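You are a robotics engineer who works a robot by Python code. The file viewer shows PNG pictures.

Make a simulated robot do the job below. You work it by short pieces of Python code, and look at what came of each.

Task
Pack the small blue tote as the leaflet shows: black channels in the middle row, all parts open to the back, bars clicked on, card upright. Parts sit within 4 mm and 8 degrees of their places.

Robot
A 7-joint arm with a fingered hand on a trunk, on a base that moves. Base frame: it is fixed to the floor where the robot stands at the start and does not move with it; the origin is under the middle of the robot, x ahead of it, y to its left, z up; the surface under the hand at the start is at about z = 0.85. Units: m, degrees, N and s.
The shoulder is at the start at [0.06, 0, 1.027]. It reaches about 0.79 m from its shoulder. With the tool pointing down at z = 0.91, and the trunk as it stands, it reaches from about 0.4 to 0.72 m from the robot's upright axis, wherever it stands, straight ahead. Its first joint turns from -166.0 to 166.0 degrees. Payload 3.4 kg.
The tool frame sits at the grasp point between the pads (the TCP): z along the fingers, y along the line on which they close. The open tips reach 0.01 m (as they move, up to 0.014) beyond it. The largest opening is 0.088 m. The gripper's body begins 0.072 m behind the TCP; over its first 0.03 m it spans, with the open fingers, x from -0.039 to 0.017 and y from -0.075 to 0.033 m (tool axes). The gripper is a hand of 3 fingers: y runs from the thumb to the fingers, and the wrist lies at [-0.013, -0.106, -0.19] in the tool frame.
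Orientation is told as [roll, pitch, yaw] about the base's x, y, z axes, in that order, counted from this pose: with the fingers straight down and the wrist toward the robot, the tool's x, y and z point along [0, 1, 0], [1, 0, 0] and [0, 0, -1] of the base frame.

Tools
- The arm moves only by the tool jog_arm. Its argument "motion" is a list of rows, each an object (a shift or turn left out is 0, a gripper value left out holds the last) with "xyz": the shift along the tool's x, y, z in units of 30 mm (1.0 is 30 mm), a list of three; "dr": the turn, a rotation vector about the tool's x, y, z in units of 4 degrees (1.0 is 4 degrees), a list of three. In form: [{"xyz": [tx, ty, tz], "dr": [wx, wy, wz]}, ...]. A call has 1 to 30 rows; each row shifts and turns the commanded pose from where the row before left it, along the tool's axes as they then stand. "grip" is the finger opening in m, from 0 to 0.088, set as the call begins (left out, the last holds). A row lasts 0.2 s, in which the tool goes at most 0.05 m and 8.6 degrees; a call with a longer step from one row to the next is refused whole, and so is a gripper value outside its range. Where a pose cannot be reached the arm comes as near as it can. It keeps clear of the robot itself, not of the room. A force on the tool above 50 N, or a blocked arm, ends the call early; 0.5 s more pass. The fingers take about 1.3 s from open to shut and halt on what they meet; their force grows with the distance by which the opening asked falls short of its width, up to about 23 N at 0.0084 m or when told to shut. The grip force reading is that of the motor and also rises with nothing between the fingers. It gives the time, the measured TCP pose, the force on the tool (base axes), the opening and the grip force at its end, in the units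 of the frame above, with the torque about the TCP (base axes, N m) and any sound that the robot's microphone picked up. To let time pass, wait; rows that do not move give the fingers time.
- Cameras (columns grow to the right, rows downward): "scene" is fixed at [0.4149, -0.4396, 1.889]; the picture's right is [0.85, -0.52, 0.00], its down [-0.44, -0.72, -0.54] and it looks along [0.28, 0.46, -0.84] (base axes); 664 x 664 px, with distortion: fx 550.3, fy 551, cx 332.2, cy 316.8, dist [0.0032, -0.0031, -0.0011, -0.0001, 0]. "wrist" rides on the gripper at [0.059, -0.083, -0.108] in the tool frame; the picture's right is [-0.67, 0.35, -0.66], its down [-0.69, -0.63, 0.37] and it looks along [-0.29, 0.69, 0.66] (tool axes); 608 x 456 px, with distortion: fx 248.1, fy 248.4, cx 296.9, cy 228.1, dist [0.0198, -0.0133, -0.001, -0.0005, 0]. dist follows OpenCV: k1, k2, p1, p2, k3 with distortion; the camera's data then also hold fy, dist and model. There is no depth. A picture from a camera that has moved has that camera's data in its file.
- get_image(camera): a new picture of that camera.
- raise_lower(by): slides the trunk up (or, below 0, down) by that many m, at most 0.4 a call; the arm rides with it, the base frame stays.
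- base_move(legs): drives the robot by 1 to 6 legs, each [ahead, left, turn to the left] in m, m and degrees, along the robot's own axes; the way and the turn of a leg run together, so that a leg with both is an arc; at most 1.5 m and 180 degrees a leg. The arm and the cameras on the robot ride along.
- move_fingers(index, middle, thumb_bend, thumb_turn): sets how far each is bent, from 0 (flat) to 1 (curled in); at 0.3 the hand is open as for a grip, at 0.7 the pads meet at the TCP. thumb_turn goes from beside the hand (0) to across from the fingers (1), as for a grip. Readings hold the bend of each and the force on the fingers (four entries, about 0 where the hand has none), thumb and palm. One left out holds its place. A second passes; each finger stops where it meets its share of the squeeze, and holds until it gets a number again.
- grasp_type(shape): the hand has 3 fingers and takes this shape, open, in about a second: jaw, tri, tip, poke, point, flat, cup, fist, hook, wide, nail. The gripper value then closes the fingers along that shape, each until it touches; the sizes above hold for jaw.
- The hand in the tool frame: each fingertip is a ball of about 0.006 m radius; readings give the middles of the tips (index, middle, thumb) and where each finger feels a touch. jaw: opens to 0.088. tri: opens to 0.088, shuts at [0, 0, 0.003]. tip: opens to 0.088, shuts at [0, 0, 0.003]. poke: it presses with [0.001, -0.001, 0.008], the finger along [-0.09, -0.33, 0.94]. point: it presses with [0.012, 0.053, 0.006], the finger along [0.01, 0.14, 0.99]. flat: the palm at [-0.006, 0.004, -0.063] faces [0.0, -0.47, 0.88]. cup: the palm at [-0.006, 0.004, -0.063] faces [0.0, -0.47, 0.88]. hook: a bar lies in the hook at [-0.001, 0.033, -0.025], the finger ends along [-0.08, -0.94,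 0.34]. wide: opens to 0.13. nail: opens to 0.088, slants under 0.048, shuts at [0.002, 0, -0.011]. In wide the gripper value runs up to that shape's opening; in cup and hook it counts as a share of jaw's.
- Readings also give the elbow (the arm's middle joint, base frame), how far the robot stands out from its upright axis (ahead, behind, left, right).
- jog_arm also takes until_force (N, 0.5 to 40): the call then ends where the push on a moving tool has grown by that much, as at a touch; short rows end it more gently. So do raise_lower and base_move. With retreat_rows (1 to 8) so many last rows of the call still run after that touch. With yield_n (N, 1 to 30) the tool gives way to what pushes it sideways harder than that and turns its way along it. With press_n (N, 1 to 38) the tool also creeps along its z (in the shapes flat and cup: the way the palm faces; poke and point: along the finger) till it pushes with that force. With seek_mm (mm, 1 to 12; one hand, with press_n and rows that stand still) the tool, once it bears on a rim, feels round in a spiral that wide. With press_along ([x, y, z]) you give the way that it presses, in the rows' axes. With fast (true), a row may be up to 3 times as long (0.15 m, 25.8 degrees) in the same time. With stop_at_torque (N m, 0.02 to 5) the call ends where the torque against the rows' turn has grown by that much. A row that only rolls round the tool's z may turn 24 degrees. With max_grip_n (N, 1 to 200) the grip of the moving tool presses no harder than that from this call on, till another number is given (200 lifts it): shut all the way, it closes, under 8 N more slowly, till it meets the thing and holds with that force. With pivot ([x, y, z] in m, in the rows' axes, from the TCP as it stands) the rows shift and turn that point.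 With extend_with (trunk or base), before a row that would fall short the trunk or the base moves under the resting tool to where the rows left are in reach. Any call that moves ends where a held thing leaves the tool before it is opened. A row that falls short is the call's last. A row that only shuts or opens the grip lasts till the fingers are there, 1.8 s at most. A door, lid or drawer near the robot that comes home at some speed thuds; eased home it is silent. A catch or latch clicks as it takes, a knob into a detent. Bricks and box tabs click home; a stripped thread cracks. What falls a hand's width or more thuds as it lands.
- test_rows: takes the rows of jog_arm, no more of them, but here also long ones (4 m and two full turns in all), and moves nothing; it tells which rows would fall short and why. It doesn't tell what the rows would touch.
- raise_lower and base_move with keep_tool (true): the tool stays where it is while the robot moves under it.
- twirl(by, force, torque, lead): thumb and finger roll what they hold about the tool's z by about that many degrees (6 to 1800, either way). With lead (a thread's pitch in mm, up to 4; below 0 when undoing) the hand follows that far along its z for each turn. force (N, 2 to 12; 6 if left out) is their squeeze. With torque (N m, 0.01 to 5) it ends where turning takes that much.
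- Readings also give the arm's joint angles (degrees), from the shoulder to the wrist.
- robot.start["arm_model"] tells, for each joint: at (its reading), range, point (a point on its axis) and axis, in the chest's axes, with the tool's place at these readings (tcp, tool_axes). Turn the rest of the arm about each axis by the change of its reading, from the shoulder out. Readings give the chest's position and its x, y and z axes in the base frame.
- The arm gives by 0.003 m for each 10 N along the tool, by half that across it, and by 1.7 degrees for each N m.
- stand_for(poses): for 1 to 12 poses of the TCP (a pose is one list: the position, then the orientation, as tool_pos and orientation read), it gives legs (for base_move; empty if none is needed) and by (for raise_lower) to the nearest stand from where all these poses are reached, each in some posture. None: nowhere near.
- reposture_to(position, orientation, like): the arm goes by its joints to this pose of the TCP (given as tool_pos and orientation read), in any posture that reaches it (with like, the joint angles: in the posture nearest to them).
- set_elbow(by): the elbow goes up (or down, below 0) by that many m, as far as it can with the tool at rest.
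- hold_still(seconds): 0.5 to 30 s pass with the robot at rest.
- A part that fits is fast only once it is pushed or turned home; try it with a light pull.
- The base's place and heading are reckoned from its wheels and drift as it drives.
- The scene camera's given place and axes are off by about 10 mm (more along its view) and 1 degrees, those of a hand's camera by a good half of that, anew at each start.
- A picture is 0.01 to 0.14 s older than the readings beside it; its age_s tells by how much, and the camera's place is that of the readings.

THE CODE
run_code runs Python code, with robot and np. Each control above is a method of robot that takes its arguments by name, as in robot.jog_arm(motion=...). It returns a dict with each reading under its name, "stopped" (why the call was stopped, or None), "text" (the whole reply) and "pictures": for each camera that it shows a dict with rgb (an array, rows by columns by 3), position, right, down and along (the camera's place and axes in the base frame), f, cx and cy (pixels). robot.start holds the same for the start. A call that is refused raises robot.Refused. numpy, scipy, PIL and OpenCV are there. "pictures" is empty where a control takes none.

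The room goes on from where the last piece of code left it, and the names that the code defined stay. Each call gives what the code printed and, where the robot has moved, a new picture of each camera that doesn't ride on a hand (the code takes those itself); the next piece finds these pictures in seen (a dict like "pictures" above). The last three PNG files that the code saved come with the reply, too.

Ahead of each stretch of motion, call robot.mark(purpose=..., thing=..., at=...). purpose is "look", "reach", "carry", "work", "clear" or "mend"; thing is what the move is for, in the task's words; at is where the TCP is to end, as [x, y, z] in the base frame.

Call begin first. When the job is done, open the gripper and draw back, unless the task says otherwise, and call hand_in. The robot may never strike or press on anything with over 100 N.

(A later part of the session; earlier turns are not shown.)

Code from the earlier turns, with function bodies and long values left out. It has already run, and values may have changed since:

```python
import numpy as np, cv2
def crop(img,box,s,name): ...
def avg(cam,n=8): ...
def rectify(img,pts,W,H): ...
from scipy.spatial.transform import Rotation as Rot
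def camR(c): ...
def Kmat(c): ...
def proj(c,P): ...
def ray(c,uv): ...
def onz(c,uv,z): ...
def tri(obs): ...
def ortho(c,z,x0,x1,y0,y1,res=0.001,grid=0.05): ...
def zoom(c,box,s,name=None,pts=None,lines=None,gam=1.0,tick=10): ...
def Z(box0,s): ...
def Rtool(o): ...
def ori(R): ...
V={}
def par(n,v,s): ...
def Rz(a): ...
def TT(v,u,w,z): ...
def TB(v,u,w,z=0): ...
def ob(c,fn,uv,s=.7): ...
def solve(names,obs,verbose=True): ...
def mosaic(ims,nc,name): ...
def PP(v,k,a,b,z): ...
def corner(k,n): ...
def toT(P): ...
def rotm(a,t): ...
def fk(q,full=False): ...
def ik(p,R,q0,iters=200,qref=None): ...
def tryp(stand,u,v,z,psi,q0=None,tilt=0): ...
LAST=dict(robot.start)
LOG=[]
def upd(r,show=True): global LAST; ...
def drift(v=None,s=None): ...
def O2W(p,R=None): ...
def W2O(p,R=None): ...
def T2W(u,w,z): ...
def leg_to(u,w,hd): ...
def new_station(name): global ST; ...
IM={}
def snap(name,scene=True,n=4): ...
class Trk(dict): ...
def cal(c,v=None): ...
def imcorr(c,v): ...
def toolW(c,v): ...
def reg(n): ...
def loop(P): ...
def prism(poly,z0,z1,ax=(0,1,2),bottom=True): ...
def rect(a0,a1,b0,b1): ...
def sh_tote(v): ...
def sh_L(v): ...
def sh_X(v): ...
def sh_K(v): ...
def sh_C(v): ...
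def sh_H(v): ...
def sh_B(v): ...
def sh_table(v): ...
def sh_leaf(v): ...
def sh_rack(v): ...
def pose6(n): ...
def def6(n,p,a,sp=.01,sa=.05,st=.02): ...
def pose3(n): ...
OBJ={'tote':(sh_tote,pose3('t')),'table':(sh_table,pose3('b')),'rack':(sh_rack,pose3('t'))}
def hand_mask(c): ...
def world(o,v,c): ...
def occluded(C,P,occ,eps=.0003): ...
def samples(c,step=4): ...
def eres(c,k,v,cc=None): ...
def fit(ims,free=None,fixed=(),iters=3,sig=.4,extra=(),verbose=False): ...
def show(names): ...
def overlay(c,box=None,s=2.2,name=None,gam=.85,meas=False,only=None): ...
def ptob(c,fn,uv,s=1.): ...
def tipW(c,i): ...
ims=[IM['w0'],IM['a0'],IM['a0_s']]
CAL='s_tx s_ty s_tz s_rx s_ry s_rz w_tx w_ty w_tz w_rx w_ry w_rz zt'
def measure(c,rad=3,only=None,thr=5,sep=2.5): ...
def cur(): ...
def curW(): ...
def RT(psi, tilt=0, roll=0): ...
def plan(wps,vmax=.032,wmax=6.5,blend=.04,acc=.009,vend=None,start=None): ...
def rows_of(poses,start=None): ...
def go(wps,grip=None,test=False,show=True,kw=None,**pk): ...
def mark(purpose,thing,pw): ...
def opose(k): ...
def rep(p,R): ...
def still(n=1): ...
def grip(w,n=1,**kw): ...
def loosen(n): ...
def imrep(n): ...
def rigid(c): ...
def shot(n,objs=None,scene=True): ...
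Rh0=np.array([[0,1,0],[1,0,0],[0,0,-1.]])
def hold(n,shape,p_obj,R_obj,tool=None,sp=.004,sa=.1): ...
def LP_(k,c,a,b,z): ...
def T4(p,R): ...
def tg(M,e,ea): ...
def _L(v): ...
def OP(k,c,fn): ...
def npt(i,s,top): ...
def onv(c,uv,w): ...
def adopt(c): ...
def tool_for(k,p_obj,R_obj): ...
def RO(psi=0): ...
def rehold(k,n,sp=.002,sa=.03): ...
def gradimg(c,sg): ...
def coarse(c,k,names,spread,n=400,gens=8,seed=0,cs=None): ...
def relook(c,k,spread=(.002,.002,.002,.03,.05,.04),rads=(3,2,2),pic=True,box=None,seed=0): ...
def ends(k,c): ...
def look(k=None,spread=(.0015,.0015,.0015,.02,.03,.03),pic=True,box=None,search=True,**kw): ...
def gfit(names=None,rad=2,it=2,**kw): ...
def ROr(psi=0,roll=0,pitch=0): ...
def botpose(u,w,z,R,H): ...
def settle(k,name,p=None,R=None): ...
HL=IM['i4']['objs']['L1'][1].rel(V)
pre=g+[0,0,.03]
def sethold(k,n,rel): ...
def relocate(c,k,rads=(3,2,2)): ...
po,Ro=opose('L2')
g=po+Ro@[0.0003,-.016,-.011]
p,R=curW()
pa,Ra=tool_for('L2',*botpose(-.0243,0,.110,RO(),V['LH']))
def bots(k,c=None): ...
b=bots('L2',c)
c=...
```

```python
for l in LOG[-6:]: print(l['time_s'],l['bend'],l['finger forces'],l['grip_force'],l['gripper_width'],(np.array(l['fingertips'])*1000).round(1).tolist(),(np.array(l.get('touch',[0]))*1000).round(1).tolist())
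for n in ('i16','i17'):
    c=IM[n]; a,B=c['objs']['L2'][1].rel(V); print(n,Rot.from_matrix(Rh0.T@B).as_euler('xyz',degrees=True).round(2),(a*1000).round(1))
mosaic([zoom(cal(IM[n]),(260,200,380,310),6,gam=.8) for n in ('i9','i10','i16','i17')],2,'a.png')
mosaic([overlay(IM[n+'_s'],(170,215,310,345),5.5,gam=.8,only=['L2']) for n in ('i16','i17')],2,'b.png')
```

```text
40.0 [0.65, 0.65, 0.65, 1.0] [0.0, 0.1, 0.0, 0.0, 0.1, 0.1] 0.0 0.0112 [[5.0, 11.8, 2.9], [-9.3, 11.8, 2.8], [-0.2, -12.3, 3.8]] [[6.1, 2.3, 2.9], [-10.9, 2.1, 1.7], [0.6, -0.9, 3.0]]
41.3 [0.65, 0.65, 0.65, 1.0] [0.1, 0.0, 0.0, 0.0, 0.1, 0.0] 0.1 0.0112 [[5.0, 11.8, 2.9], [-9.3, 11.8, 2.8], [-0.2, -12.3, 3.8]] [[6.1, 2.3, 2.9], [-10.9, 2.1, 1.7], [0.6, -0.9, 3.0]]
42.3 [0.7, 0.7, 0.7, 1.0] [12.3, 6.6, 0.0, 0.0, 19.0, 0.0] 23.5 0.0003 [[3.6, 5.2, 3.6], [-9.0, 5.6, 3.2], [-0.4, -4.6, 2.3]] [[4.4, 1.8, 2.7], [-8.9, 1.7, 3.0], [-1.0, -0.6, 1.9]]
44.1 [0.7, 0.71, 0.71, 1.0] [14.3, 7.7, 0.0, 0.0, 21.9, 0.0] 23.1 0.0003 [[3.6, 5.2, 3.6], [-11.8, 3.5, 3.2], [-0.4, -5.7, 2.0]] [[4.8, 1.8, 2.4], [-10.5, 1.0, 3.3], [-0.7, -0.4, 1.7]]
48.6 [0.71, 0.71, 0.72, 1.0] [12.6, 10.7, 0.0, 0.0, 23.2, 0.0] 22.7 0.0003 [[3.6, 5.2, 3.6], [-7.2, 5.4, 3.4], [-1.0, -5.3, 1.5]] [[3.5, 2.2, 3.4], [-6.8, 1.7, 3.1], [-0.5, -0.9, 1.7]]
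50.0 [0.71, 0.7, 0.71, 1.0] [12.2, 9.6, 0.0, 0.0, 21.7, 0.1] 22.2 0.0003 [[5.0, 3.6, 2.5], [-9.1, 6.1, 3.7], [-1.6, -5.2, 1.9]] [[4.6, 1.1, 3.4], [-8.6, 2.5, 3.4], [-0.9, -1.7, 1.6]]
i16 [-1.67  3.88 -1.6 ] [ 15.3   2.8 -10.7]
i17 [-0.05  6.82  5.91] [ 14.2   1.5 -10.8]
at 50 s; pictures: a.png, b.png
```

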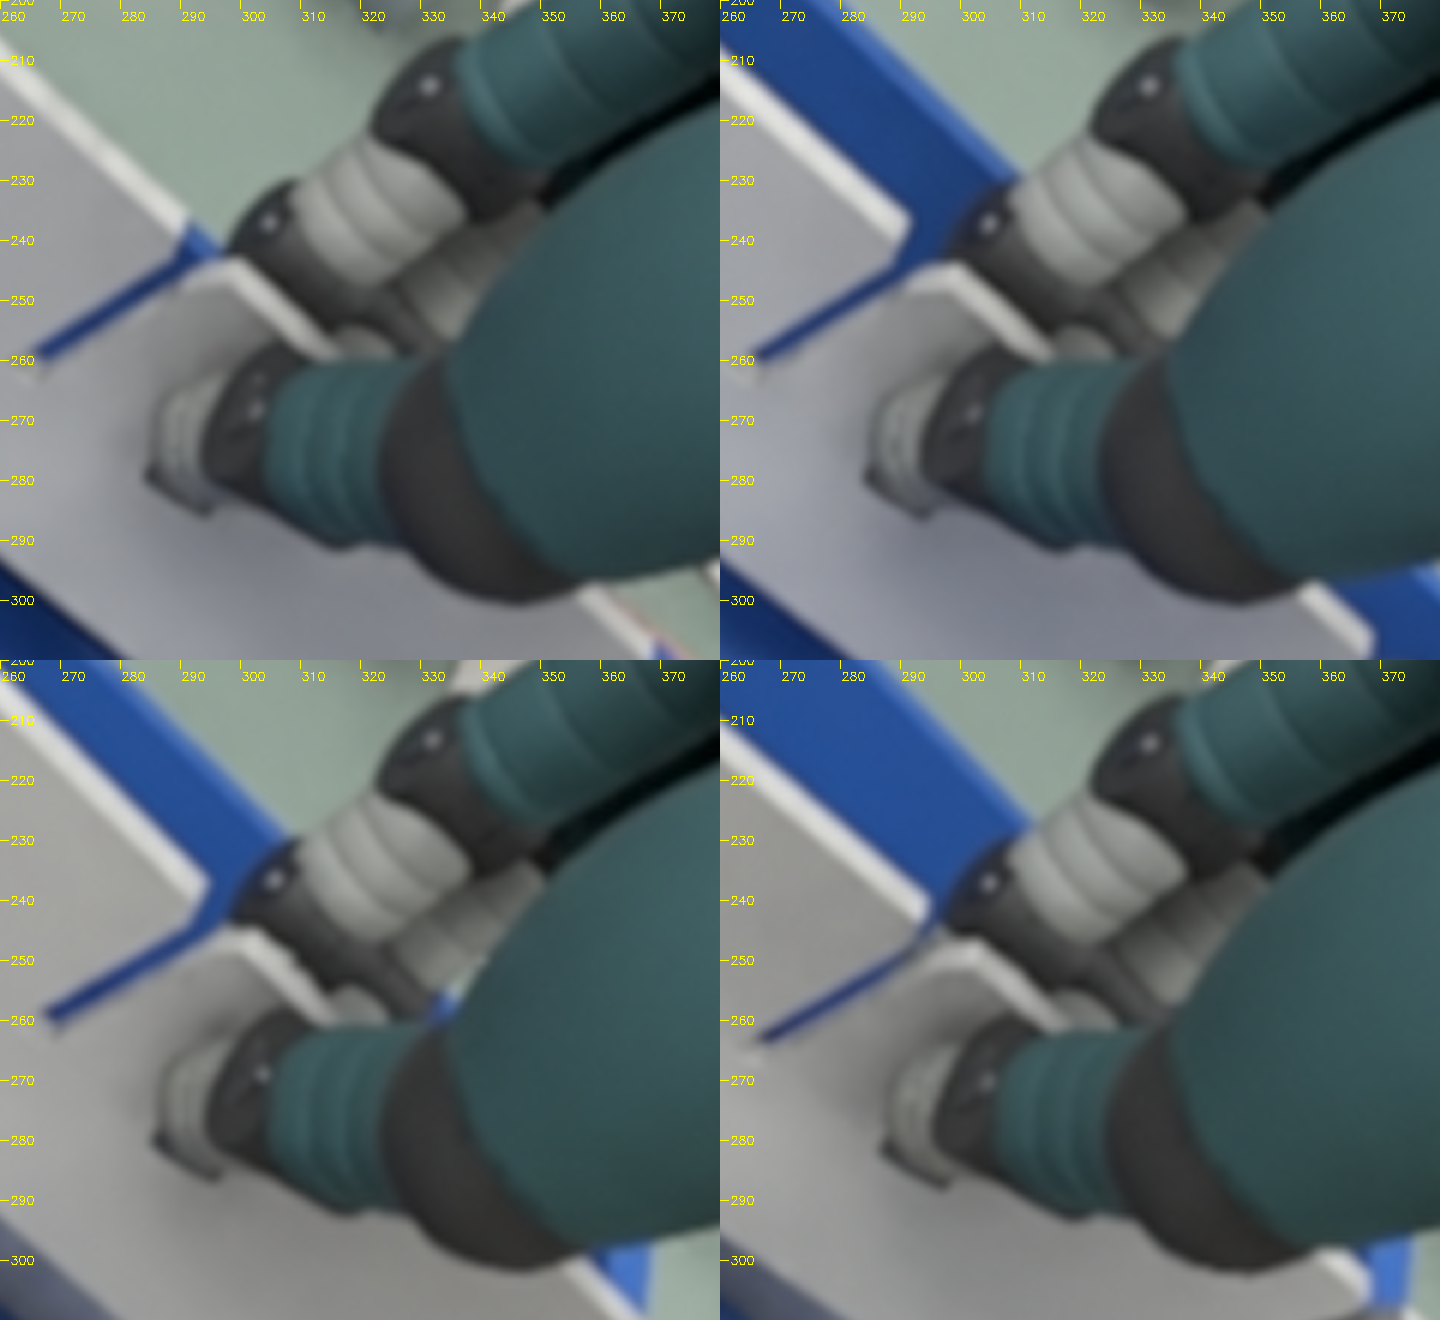

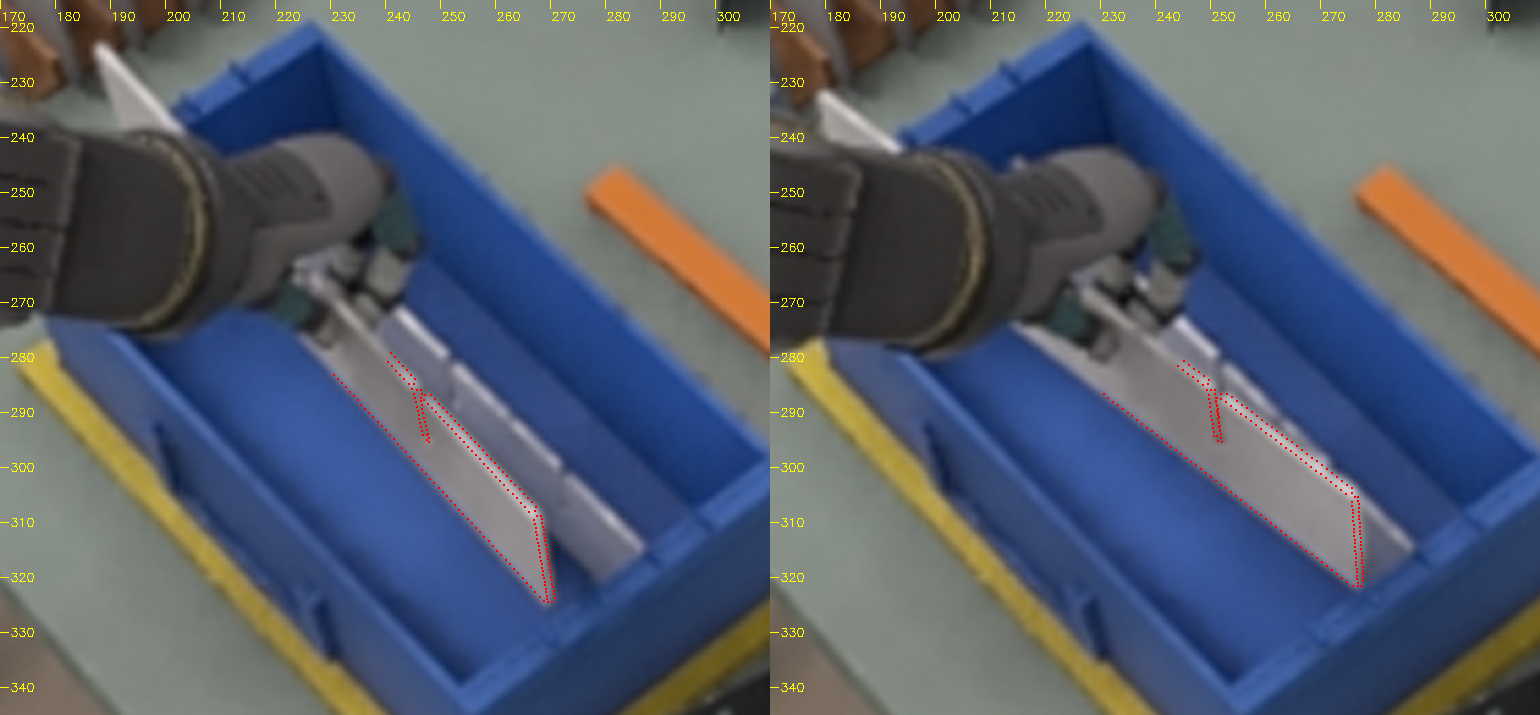

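```python
p,R=curW()
r=go([(p+[0,0,.006],R)],vmax=.002,acc=.002,grip=0,kw=dict(max_grip_n=12)); print(r['fingertips'],r['finger forces'])
c=look('L2',spread=(.0015,.0015,.0015,.06,.04,.05))
a,B=c['objs']['L2'][1].rel(V); print(Rot.from_matrix(Rh0.T@B).as_euler('xyz',degrees=True).round(2))
```

```text
t 51.2 pos [0.584, 0.2079, 1.0053] ori [1.7, -4.3, 12.5] F [0.1, 0.3, -0.5] T [-0.04, 0.02, -0.01] w 0.0003 gf 12.6 q [17.1, -0.9, -21.6, 116.1, 42.7, 39.7, -66.5]  
   {'touch': [[0.0038, 0.0026, 0.0027], [-0.0094, 0.0008, 0.0034], [-0.0017, -0.0013, 0.0034]], "joints allow a turn about the tool's z of": [20.0, -130.0]}
   rows 4 err mm [0.5 1.4 0.9] deg [0.02 0.03 0.08] T-frame [-25.9 -14.5 156.5]
[[0.0043, 0.0051, 0.0032], [-0.0096, 0.0051, 0.0037], [-0.0016, -0.0042, 0.0026]] [7.1, 4.7, 0.0, 0.1, 11.8, 0.0]
i18 (992, 0.248) i18 dt [ 0.07 -0.28 -0.15] dr [-0.01 -0.   -0.02]
   L2 [-25.4  -0.3 167. ] [1.83 3.21 7.54] in hand [ 14.9   1.9 -10.4] sd [0.1 0.2 0.2]
   inliers 0.09
score 0.79
i18 (1255, 0.167) L2 [-23.9  -0.5 166.5] [-1.59  1.38 -0.5 ] in hand [14.6  3.3 -9.8]
i18 dt [ 0.05 -0.2  -0.11] dr [-0.01  0.   -0.03]
   bottom ends [[-24.3, 133.7, 103.3], [-26.5, -138.0, 110.8]] top ends [[-22.9, 135.4, 162.8], [-25.0, -136.4, 170.3]]
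[-3.42  5.66 -2.14]
at 51 s; pictures: scene, a.png
```

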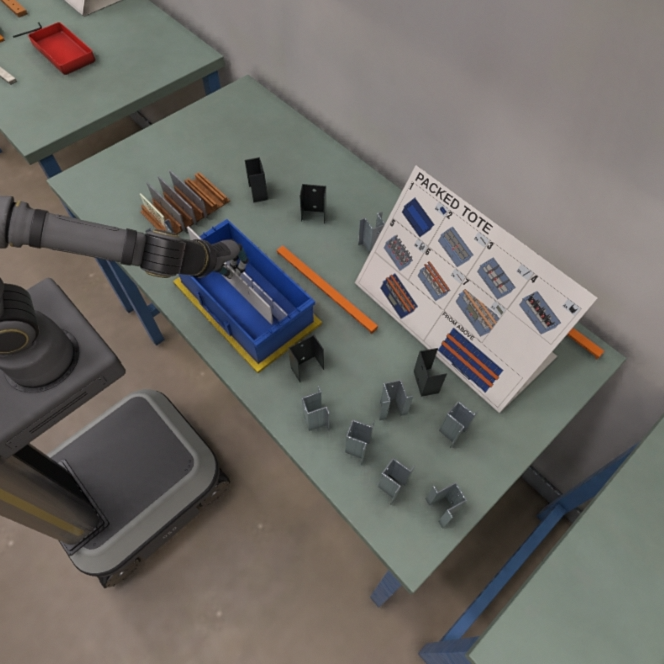

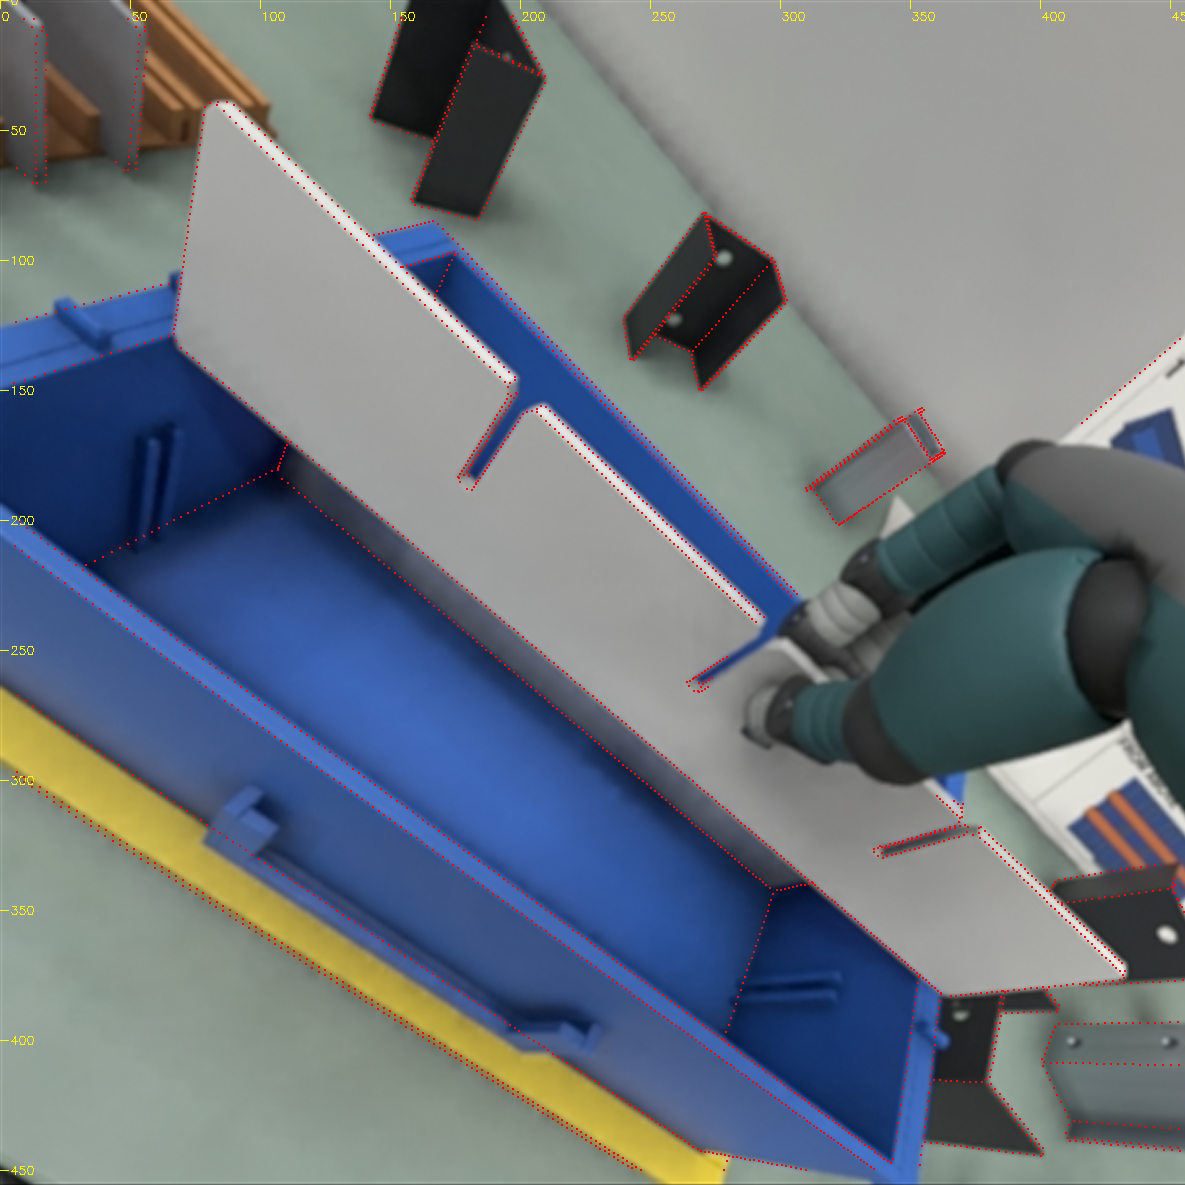

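```python
_look2=look
def look(k=None,spread=(.0015,.0015,.0015,.045,.035,.04),**kw):
    c=_look2(k,spread=spread,**kw)
    if k:
        a,B=c['objs'][k][1].rel(V); print('   in-hand angles',Rot.from_matrix(Rh0.T@B).as_euler('xyz',degrees=True).round(2),LAST['finger forces'])
    return c
r=go([tool_for('L2',*botpose(-.0243,0,.103,RO(),V['LH']))],vmax=.002,wmax=.5,acc=.001)
c=look('L2'); ims.append(c)
```

```text
t 52.9 pos [0.5837, 0.2082, 0.9983] ori [3.1, -5.7, 12.8] F [0.9, -0.8, -0.3] T [-0.02, 0.02, 0.0] w 0.0003 gf 12.6 q [17.7, -0.1, -22.3, 117.1, 47.6, 40.3, -71.5]  
   {'touch': [[0.004, 0.002, 0.0024], [-0.0096, 0.0012, 0.0029], [-0.001, -0.002, 0.0034]], "joints allow a turn about the tool's z of": [20.0, -130.0]}
   rows 7 err mm [ 0.  -0.  -2.2] deg [-0.13  0.05  0.04] T-frame [-26.1 -14.1 149.5]
i19 (1226, 0.169) i19 dt [0.38 0.17 0.98] dr [-0.06 -0.06  0.02]
   L2 [-24.5  -0.4 161.4] [-0.45 -0.45 -0.47] in hand [14.7  3.2 -9.5] sd [0.1 0.1 0.1]
   inliers 0.92
   bottom ends [[-23.0, 135.0, 100.8], [-25.2, -136.8, 103.0]] top ends [[-23.4, 135.5, 160.3], [-25.7, -136.3, 162.5]]
   in-hand angles [-3.73  5.18 -2.65] [7.0, 4.5, 0.1, 0.1, 11.5, 0.0]
at 53 s; pictures: scene, a.png
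```

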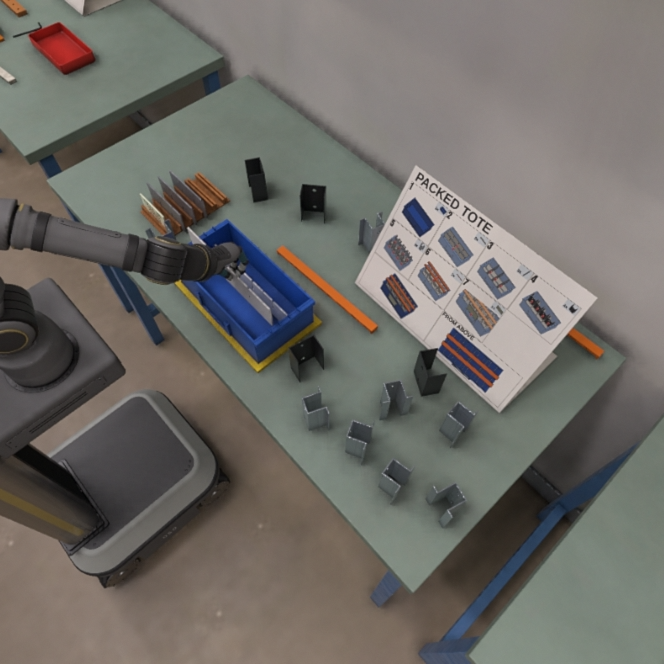

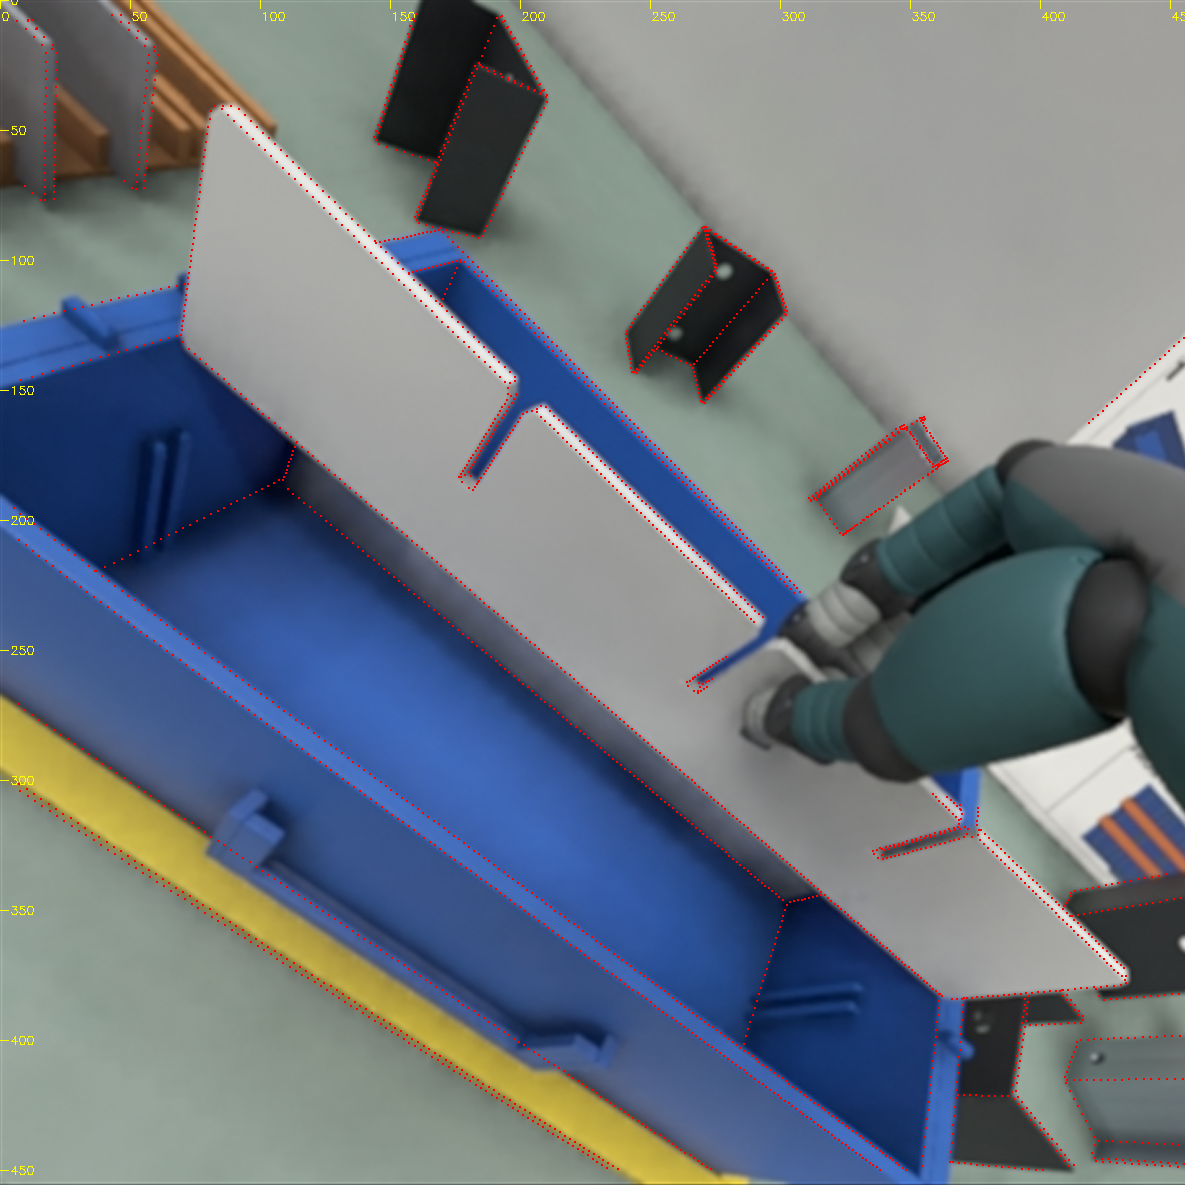

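```python
r=go([tool_for('L2',*botpose(-.0243,.0003,.1015,ROr(0,.3),V['LH'])),tool_for('L2',*botpose(-.0243,.0002,.090,ROr(0,.2),V['LH']))],vmax=.0025,wmax=.4,acc=.0015,blend=.0005,kw=dict(until_force=2.5))
c=look('L2'); ims.append(c)
```

```text
t 55.1 pos [0.5853, 0.2091, 0.9878] ori [4.0, -5.5, 12.8] F [-1.0, 1.0, -0.8] T [0.0, -0.02, -0.01] w 0.0003 gf 12.4 q [17.9, 1.5, -22.4, 117.6, 50.2, 40.2, -73.8]  
   {'touch': [[0.004, 0.0023, 0.0027], [-0.0093, 0.0014, 0.0035], [-0.0011, -0.0012, 0.0026]], "joints allow a turn about the tool's z of": [20.0, -140.0]}
   rows 9 err mm [1.4 0.9 0.2] deg [ 0.33 -0.08 -0.42] T-frame [-24.3 -13.6 139. ]
i20 (1198, 0.183) i20 dt [-0.17  0.02  0.14] dr [0.02 0.03 0.01]
   L2 [-23.5   0.4 149.9] [ 0.27 -0.26 -0.76] in hand [15.1  3.2 -9.5] sd [0.1 0.1 0.1]
   inliers 0.91
   bottom ends [[-21.4, 136.6, 91.1], [-25.0, -135.3, 89.8]] top ends [[-21.7, 136.3, 150.6], [-25.3, -135.5, 149.3]]
   in-hand angles [-3.94  5.02 -2.97] [7.1, 4.3, 0.0, 0.1, 11.3, 0.0]
at 55 s; pictures: scene, a.png
```

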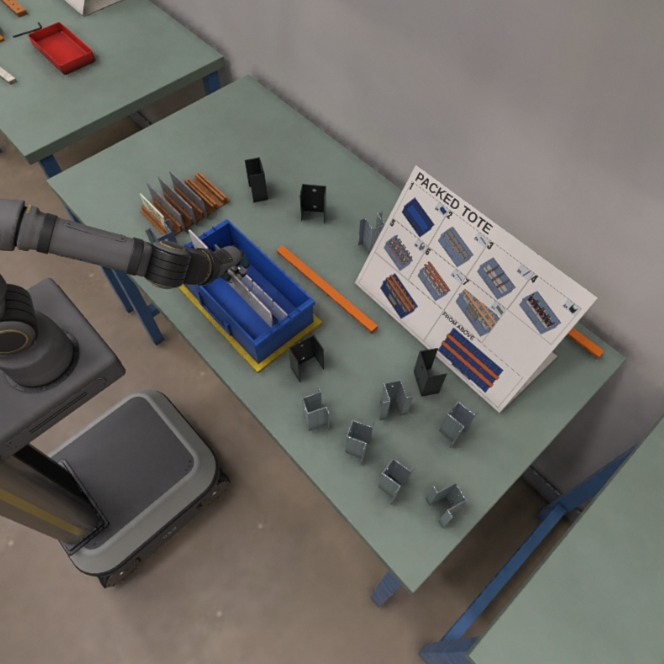

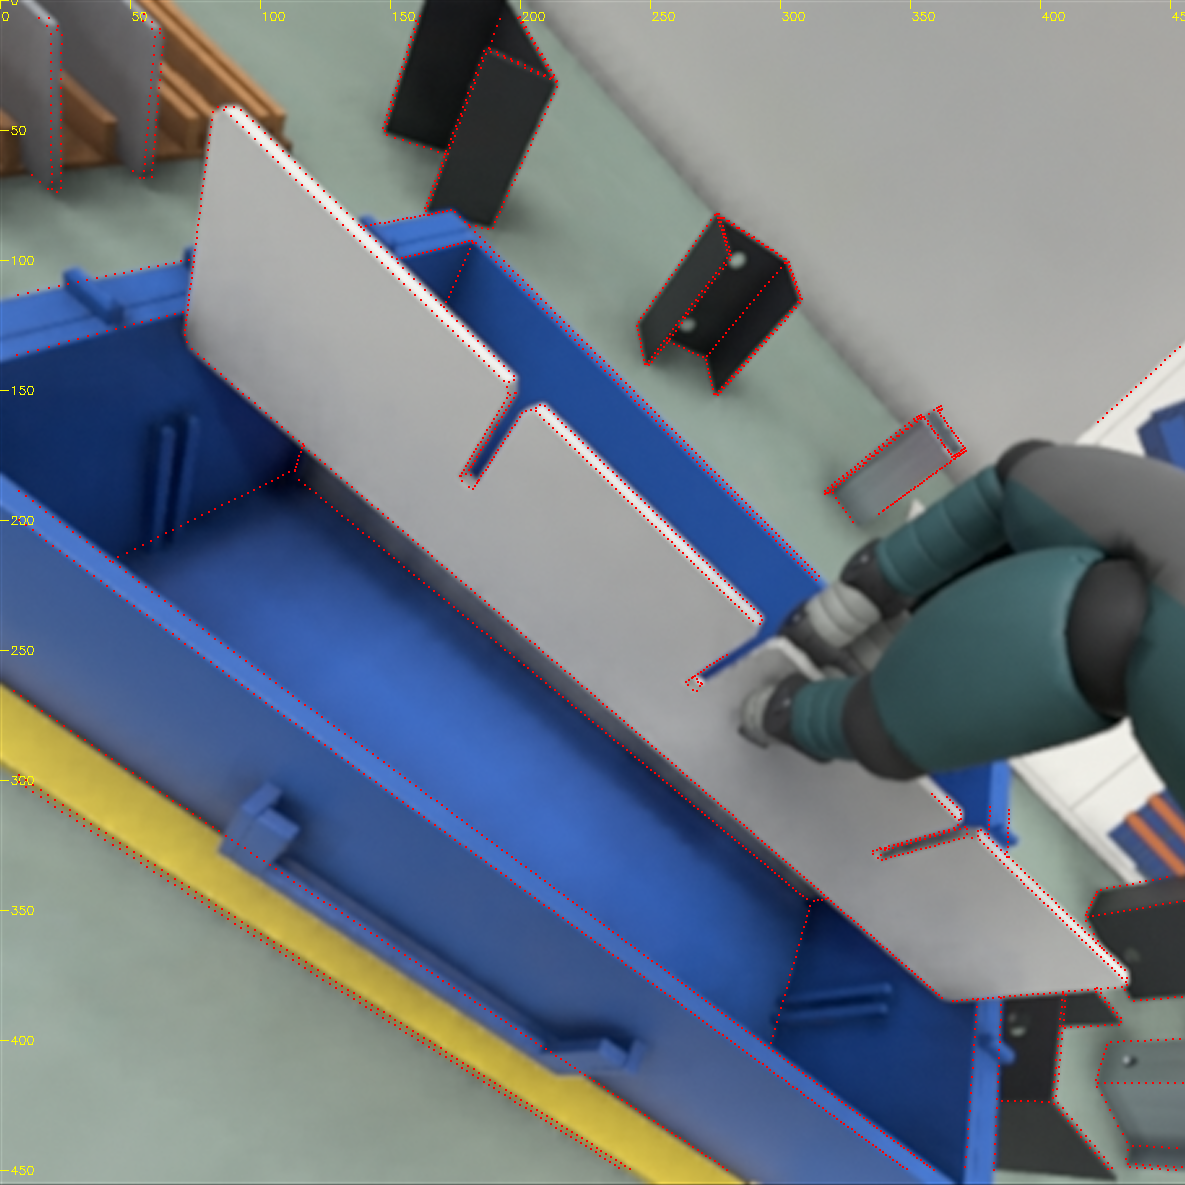

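```python
r=go([tool_for('L2',*botpose(-.0243,.0001,.0705,ROr(0.1,.1),V['LH']))],vmax=.004,wmax=.4,acc=.002,kw=dict(until_force=3))
c=look('L2'); ims.append(c)
b=bots('L2',c)
if np.abs(b[:,0]+.0243).max()<.0016 and abs(b[:,1].mean())<.0009:
    r=go([tool_for('L2',*botpose(-.0243,.0001,.055,ROr(0,.1),V['LH']))],vmax=.003,wmax=.4,acc=.002,kw=dict(until_force=3))
    c=look('L2'); ims.append(c)
```

```text
t 56.7 pos [0.5827, 0.2076, 0.9682] ori [3.6, -5.1, 13.9] F [-0.1, -0.9, -0.2] T [-0.01, 0.0, 0.0] w 0.0003 gf 11.7 q [18.5, 3.7, -22.4, 119.2, 54.4, 39.1, -79.8]  
   {'touch': [[0.0043, 0.0021, 0.0037], [-0.009, 0.0011, 0.0032], [-0.0001, -0.0009, 0.0028]], "joints allow a turn about the tool's z of": [20.0, -140.0]}
   rows 7 err mm [-1.3 -0.3  0.1] deg [-0.21  0.06  0.21] T-frame [-27.2 -14.5 119.4]
i21 (1148, 0.174) i21 dt [0.04 0.19 0.01] dr [-0.   -0.08 -0.01]
   L2 [-25.1  -0.4 129.3] [-0.04 -0.13 -0.36] in hand [15.2  3.5 -9.3] sd [0.1 0.1 0.1]
   inliers 0.93
   bottom ends [[-24.1, 135.5, 69.7], [-25.8, -136.4, 69.9]] top ends [[-24.2, 135.5, 129.2], [-26.0, -136.3, 129.4]]
   in-hand angles [-3.9   4.79 -3.59] [7.3, 4.0, 0.0, 0.0, 11.2, 0.0]
t 58.5 pos [0.5841, 0.208, 0.9546] ori [3.9, -4.8, 14.4] F [0.5, -0.4, 0.3] T [0.0, -0.02, -0.01] w 0.0003 gf 11.7 q [18.9, 5.9, -22.1, 119.6, 57.4, 38.8, -83.3]  
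   {'touch': [[0.0039, 0.002, 0.0033], [-0.0094, 0.0005, 0.0029], [0.0002, -0.0009, 0.0027]], "joints allow a turn about the tool's z of": [20.0, -160.0]}
   rows 7 err mm [0.2 0.4 1.8] deg [0.14 0.26 0.21] T-frame [-25.7 -14.4 105.8]
i22 (1192, 0.204) i22 dt [-0.05  0.69 -0.55] dr [ 0.08  0.01 -0.02]
   L2 [-24.2   0.4 115.1] [ 0.07  0.44 -0.03] in hand [15.3  3.5 -9.3] sd [0.1 0.1 0.1]
   inliers 0.92
   bottom ends [[-24.6, 136.4, 55.8], [-24.7, -135.4, 55.4]] top ends [[-24.1, 136.3, 115.3], [-24.3, -135.5, 114.9]]
   in-hand angles [-4.18  4.98 -3.8 ] [7.3, 3.9, 0.1, 0.1, 11.1, 0.1]
at 59 s; pictures: scene, a.png
```

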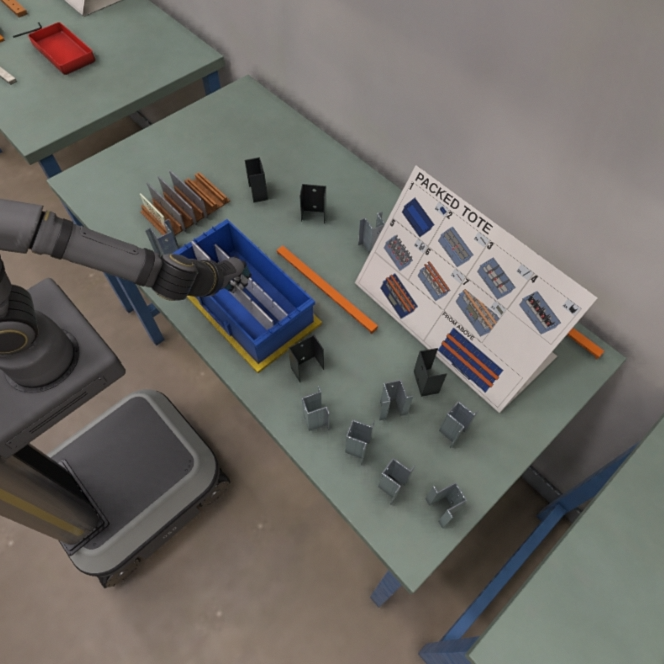

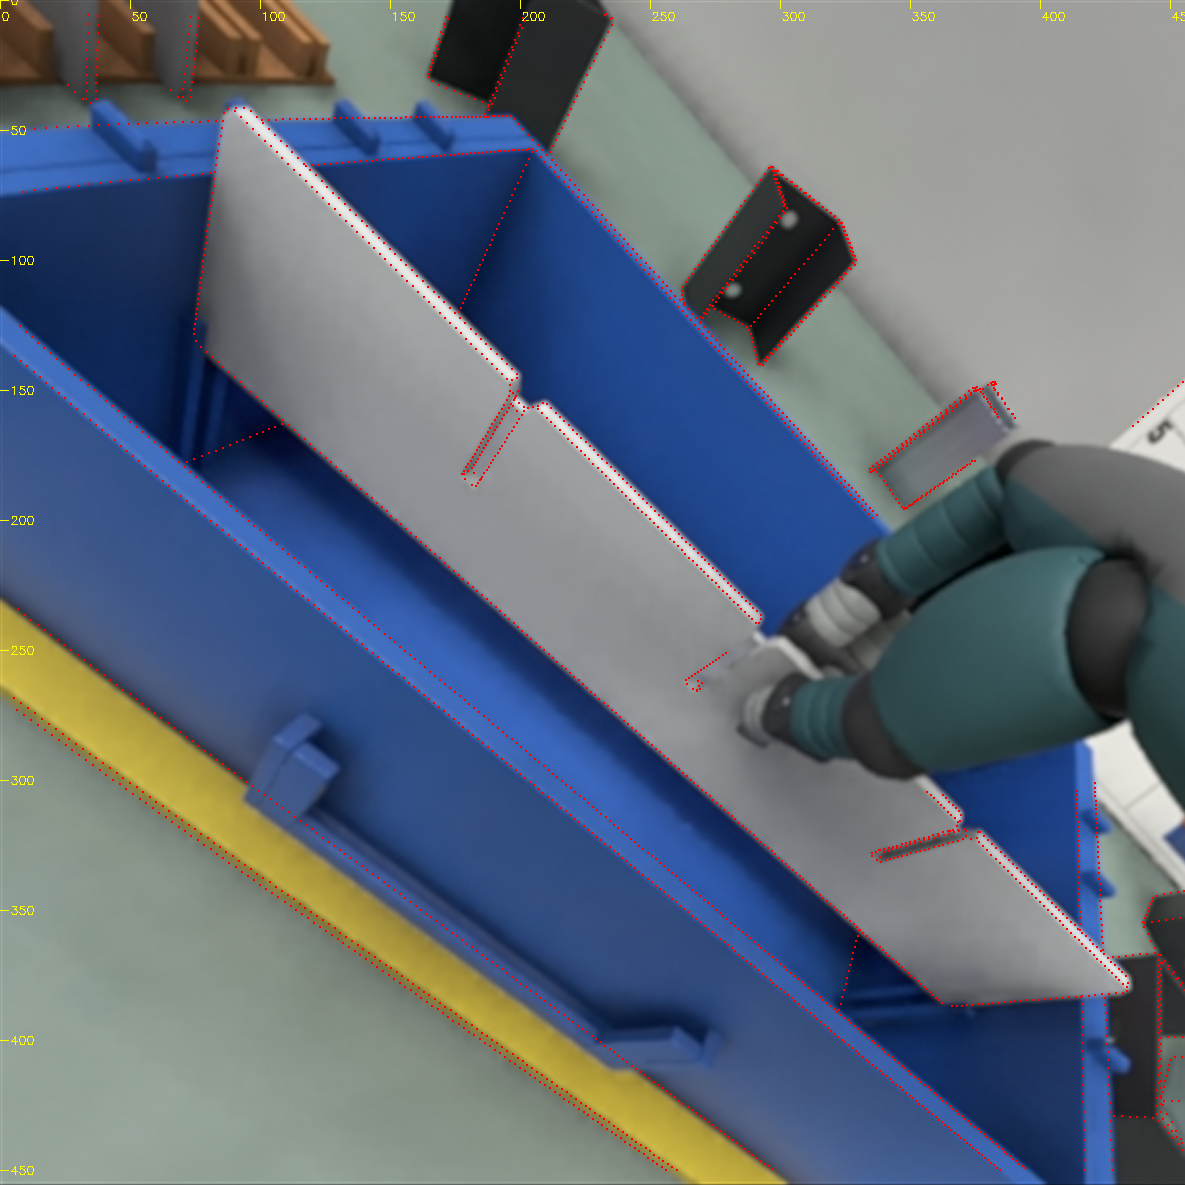

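```python
r=go([tool_for('L2',*botpose(-.0244,-.0001,.002,ROr(0.1,0.1),V['LH']))],vmax=.0045,wmax=.6,acc=.002,kw=dict(until_force=4))
c=look('L2'); ims.append(c)
```

```text
t 61.8 pos [0.5832, 0.207, 0.9039] ori [3.9, -5.5, 14.4] F [-0.1, 0.0, 0.5] T [-0.01, 0.0, -0.01] w 0.0003 gf 12.0 q [21.7, 12.3, -20.1, 123.0, 72.1, 36.2, -99.7] STOP stopped in row 14: the force on the tool changed by as much as was asked; the commanded pose now lies on the row's line, as far along as the tool got
   {'touch': [[0.0041, 0.002, 0.0023], [-0.0091, 0.0016, 0.0036], [-0.0003, -0.0008, 0.0023]], "joints allow a turn about the tool's z of": [30.0, -170.0], 'stopped in row 14': "the force on the tool changed by as much as was asked; the commanded pose now lies on the row's line, as far along as the tool got"}
   rows 14 err mm [-0.7 -0.4  4.1] deg [ 0.01 -0.26 -0.09] T-frame [-26.8 -15.2  55.1]
i23 (995, 0.289) i23 dt [ 0.4  -0.19 -0.56] dr [-0.    0.06 -0.04]
   L2 [-25.7  -0.4  65.5] [-0.11 -1.49 -0.11] in hand [15.5  3.3 -9.6] sd [0.1 0.1 0.1]
   inliers 0.92
   bottom ends [[-23.9, 135.5, 5.8], [-24.4, -136.4, 6.3]] top ends [[-25.5, 135.6, 65.3], [-26.0, -136.3, 65.8]]
   in-hand angles [-4.36  3.72 -3.82] [7.5, 4.6, 0.1, 0.1, 11.9, 0.0]
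at 62 s; pictures: scene, a.png
```

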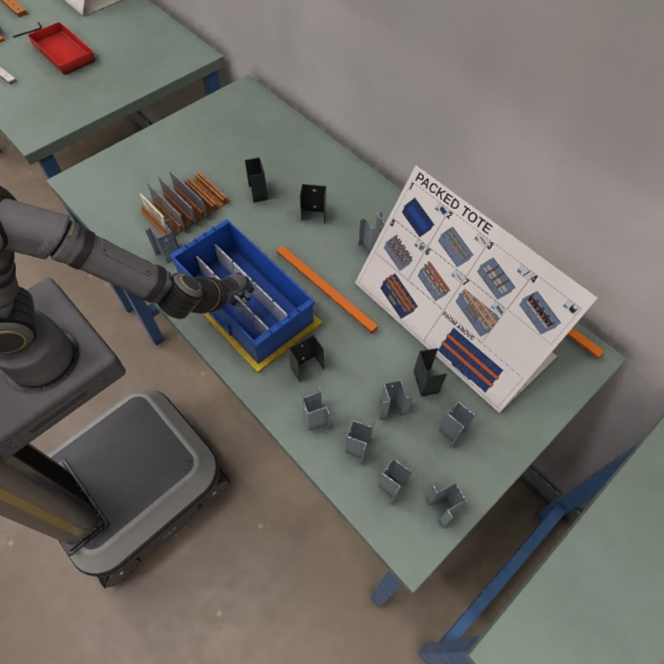

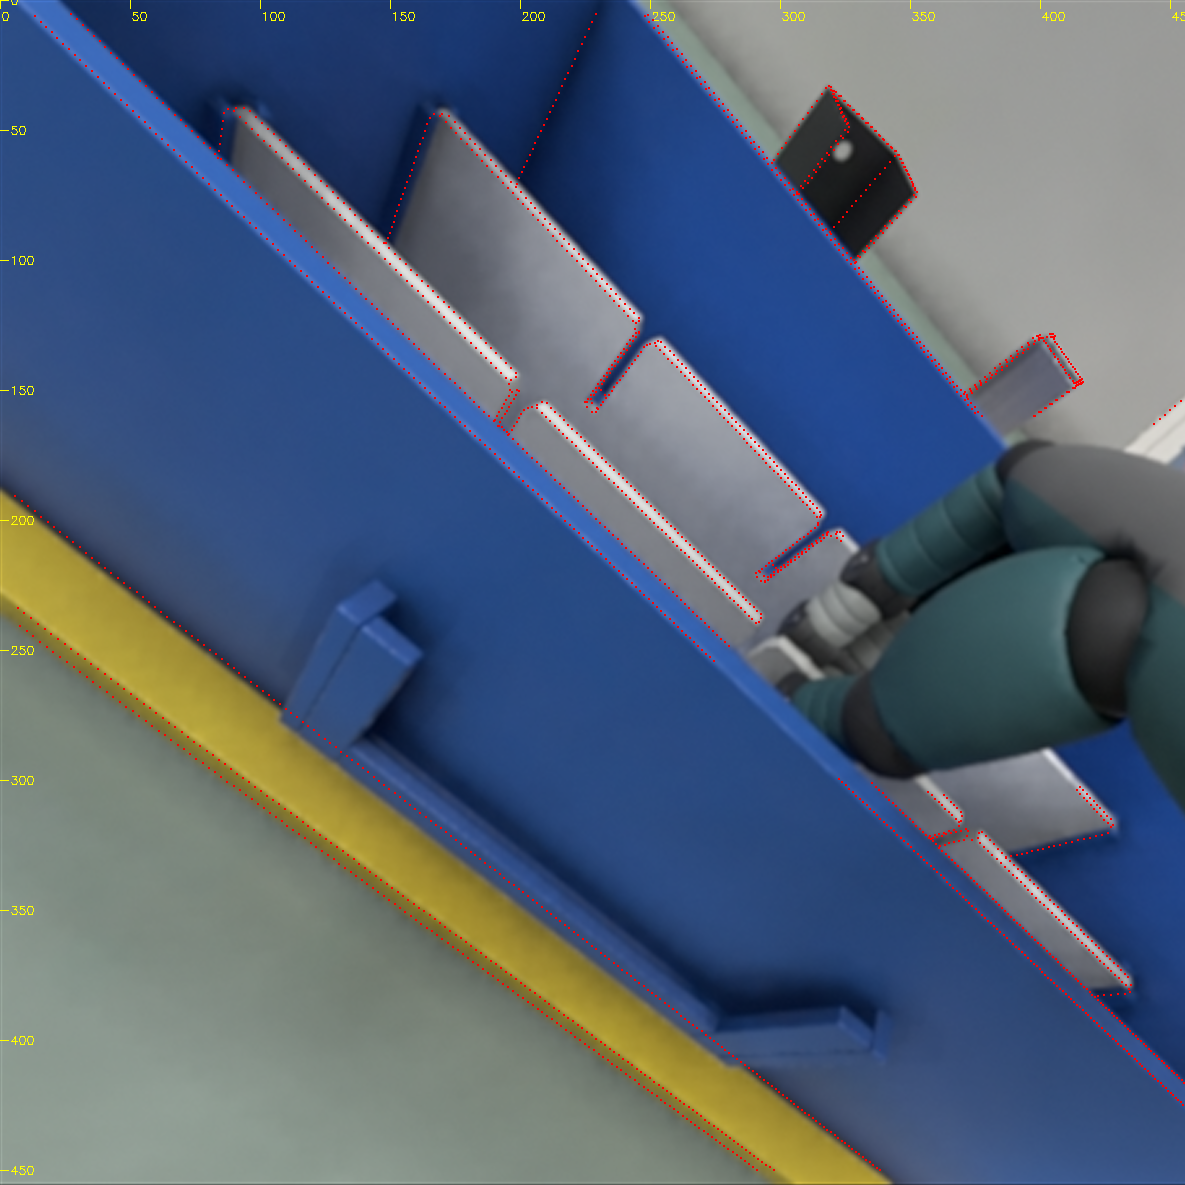

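```python
def _X(v):
    L,H,T,P,N,D,C,M,Mz=[v[k] for k in ('XL','XH','LT','XP','LN','XD','LC','LM','LMz')]
    poly=[(L/2,-H+C),(L/2,-C),(L/2-C,0),(-L/2+C,0),(-L/2,-C),(-L/2,-H+C),(-L/2+C,-H)]
    for c in (-P,P): poly+=[(c-N/2-M,-H),(c-N/2,-H+Mz),(c-N/2,-H+D),(c+N/2,-H+D),(c+N/2,-H+Mz),(c+N/2+M,-H)]
    poly+=[(L/2-C,-H)]
    e=[-L/2,-P-N/2,-P+N/2,P-N/2,P+N/2,L/2]
    return prism(poly,-T/2,T/2,(1,2,0)),[(-T/2,T/2,-L/2,L/2,-H+D,0)]+[(-T/2,T/2,e[i],e[i+1],-H,-H+D) for i in (0,2,4)]
par('XD',.0305,.002)
print(gfit(['w0','a0','a0_s','a1','a2','a3','i4','i7','i9','i12','i13','i14','i15','i16','i19','i21','i22','i23'],it=1)); show(CAL); show('A_x A_y A_a tx ty ta Lo Wo H tw lip fl LL LH LP LN XL XH')
sh_X.__code__=_X.__code__
for c_ in IM.values():
    for k in ('X1','X2','X3'): c_.get('M',{}).pop(k,None)
adopt(IM['i23'])
settle('L2','L2p',T2W(-.0246,-.0004,.065),RO())
def release_and_go(thing,nxt,g,Rg,w_open=.012,w_next=None,up=.10,pre=.03,over=.10,first=.03,mid=None):
    p,R=curW()
    mark('clear',thing,p+[0,0,first])
    grip(w_open)
    go([(p+[0,0,first],R)],vmax=.012,acc=.006,vend=.012,show=False)
    mark('reach',nxt,g)
    return go([(p+[0,0,up],R)]+(mid or [])+[(g+[0,0,over],Rg),(g+[0,0,pre],Rg)],blend=.05,grip=w_next)
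po,Ro=opose('X1'); g=po+Ro@[0.0003,0,-.011]
r=release_and_go('long divider','cross divider',g,RT(0))
c=look(pic=False); relocate(c,'X1'); ims.append(c); overlay(c,(0,0,456,456),2.6,name='a.png')
```

```text
(18208, 0.146)
s_tx=-2.13(1.27) s_ty=2.36(1.12) s_tz=8.52(1.10) s_rx=0.82(0.05) s_ry=-0.38(0.06) s_rz=0.13(0.08) w_tx=-4.92(0.25) w_ty=2.58(0.26) w_tz=-3.51(0.47) w_rx=0.70(0.03) w_ry=-0.09(0.03) w_rz=0.12(0.03) zt=848.71(0.39)
A_x=1.72(0.55) A_y=7.31(0.75) A_a=-0.06(0.08) tx=608.03(0.56) ty=233.62(0.53) ta=10.87(0.09) Lo=140.58(0.12) Wo=75.99(0.07) H=100.25(0.15) tw=3.66(0.02) lip=7.85(0.05) fl=4.79(0.22) LL=271.94(0.26) LH=59.62(0.12) LP=69.03(0.07) LN=3.84(0.03) XL=142.80(0.18) XH=59.08(0.44)
t 62.9 pos [0.5832, 0.2071, 0.9034] ori [4.0, -5.5, 14.3] F [0.1, -0.1, -0.1] T [0.04, -0.01, 0.0] w 0.0093 gf 0.1 q [21.7, 12.4, -20.1, 123.1, 72.2, 36.1, -99.8]  
   {'mean force': [0.04, -0.19, 1.04], "joints allow a turn about the tool's z of": [30.0, -170.0]}
   tips [[0.0034, 0.0124, 0.0035], [-0.0092, 0.0128, 0.003], [-0.0011, -0.0126, 0.0033]] [0.1, 0.0, 0.0, 0.1, 0.0, 0.0]
t 70.0 pos [0.6208, 0.5669, 0.9319] ori [0.0, 0.1, 11.0] F [0.4, 0.6, -1.0] T [-0.01, -0.03, 0.02] w 0.0095 gf 0.1 q [-16.9, 20.5, 5.2, 101.7, -33.8, 26.8, 48.0]  
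   {"joints allow a turn about the tool's z of": [100.0, -130.0]}
   rows 20 err mm [-2.8 -0.3  0.6] deg [-0.02  0.1   0.07] T-frame [ 78.6 331.2  83.2]
i24 (675, 0.201) i24 dt [ 0.4  -0.52 -0.19] dr [0.05 0.08 0.11]
(675, 0.183) X1 [ 80.9 330.8  64. ] [0.06 0.58 0.14] tool [ 78.4 329.7  83. ] [-179.81   -0.06   90.21]
at 70 s; pictures: scene, a.png
```

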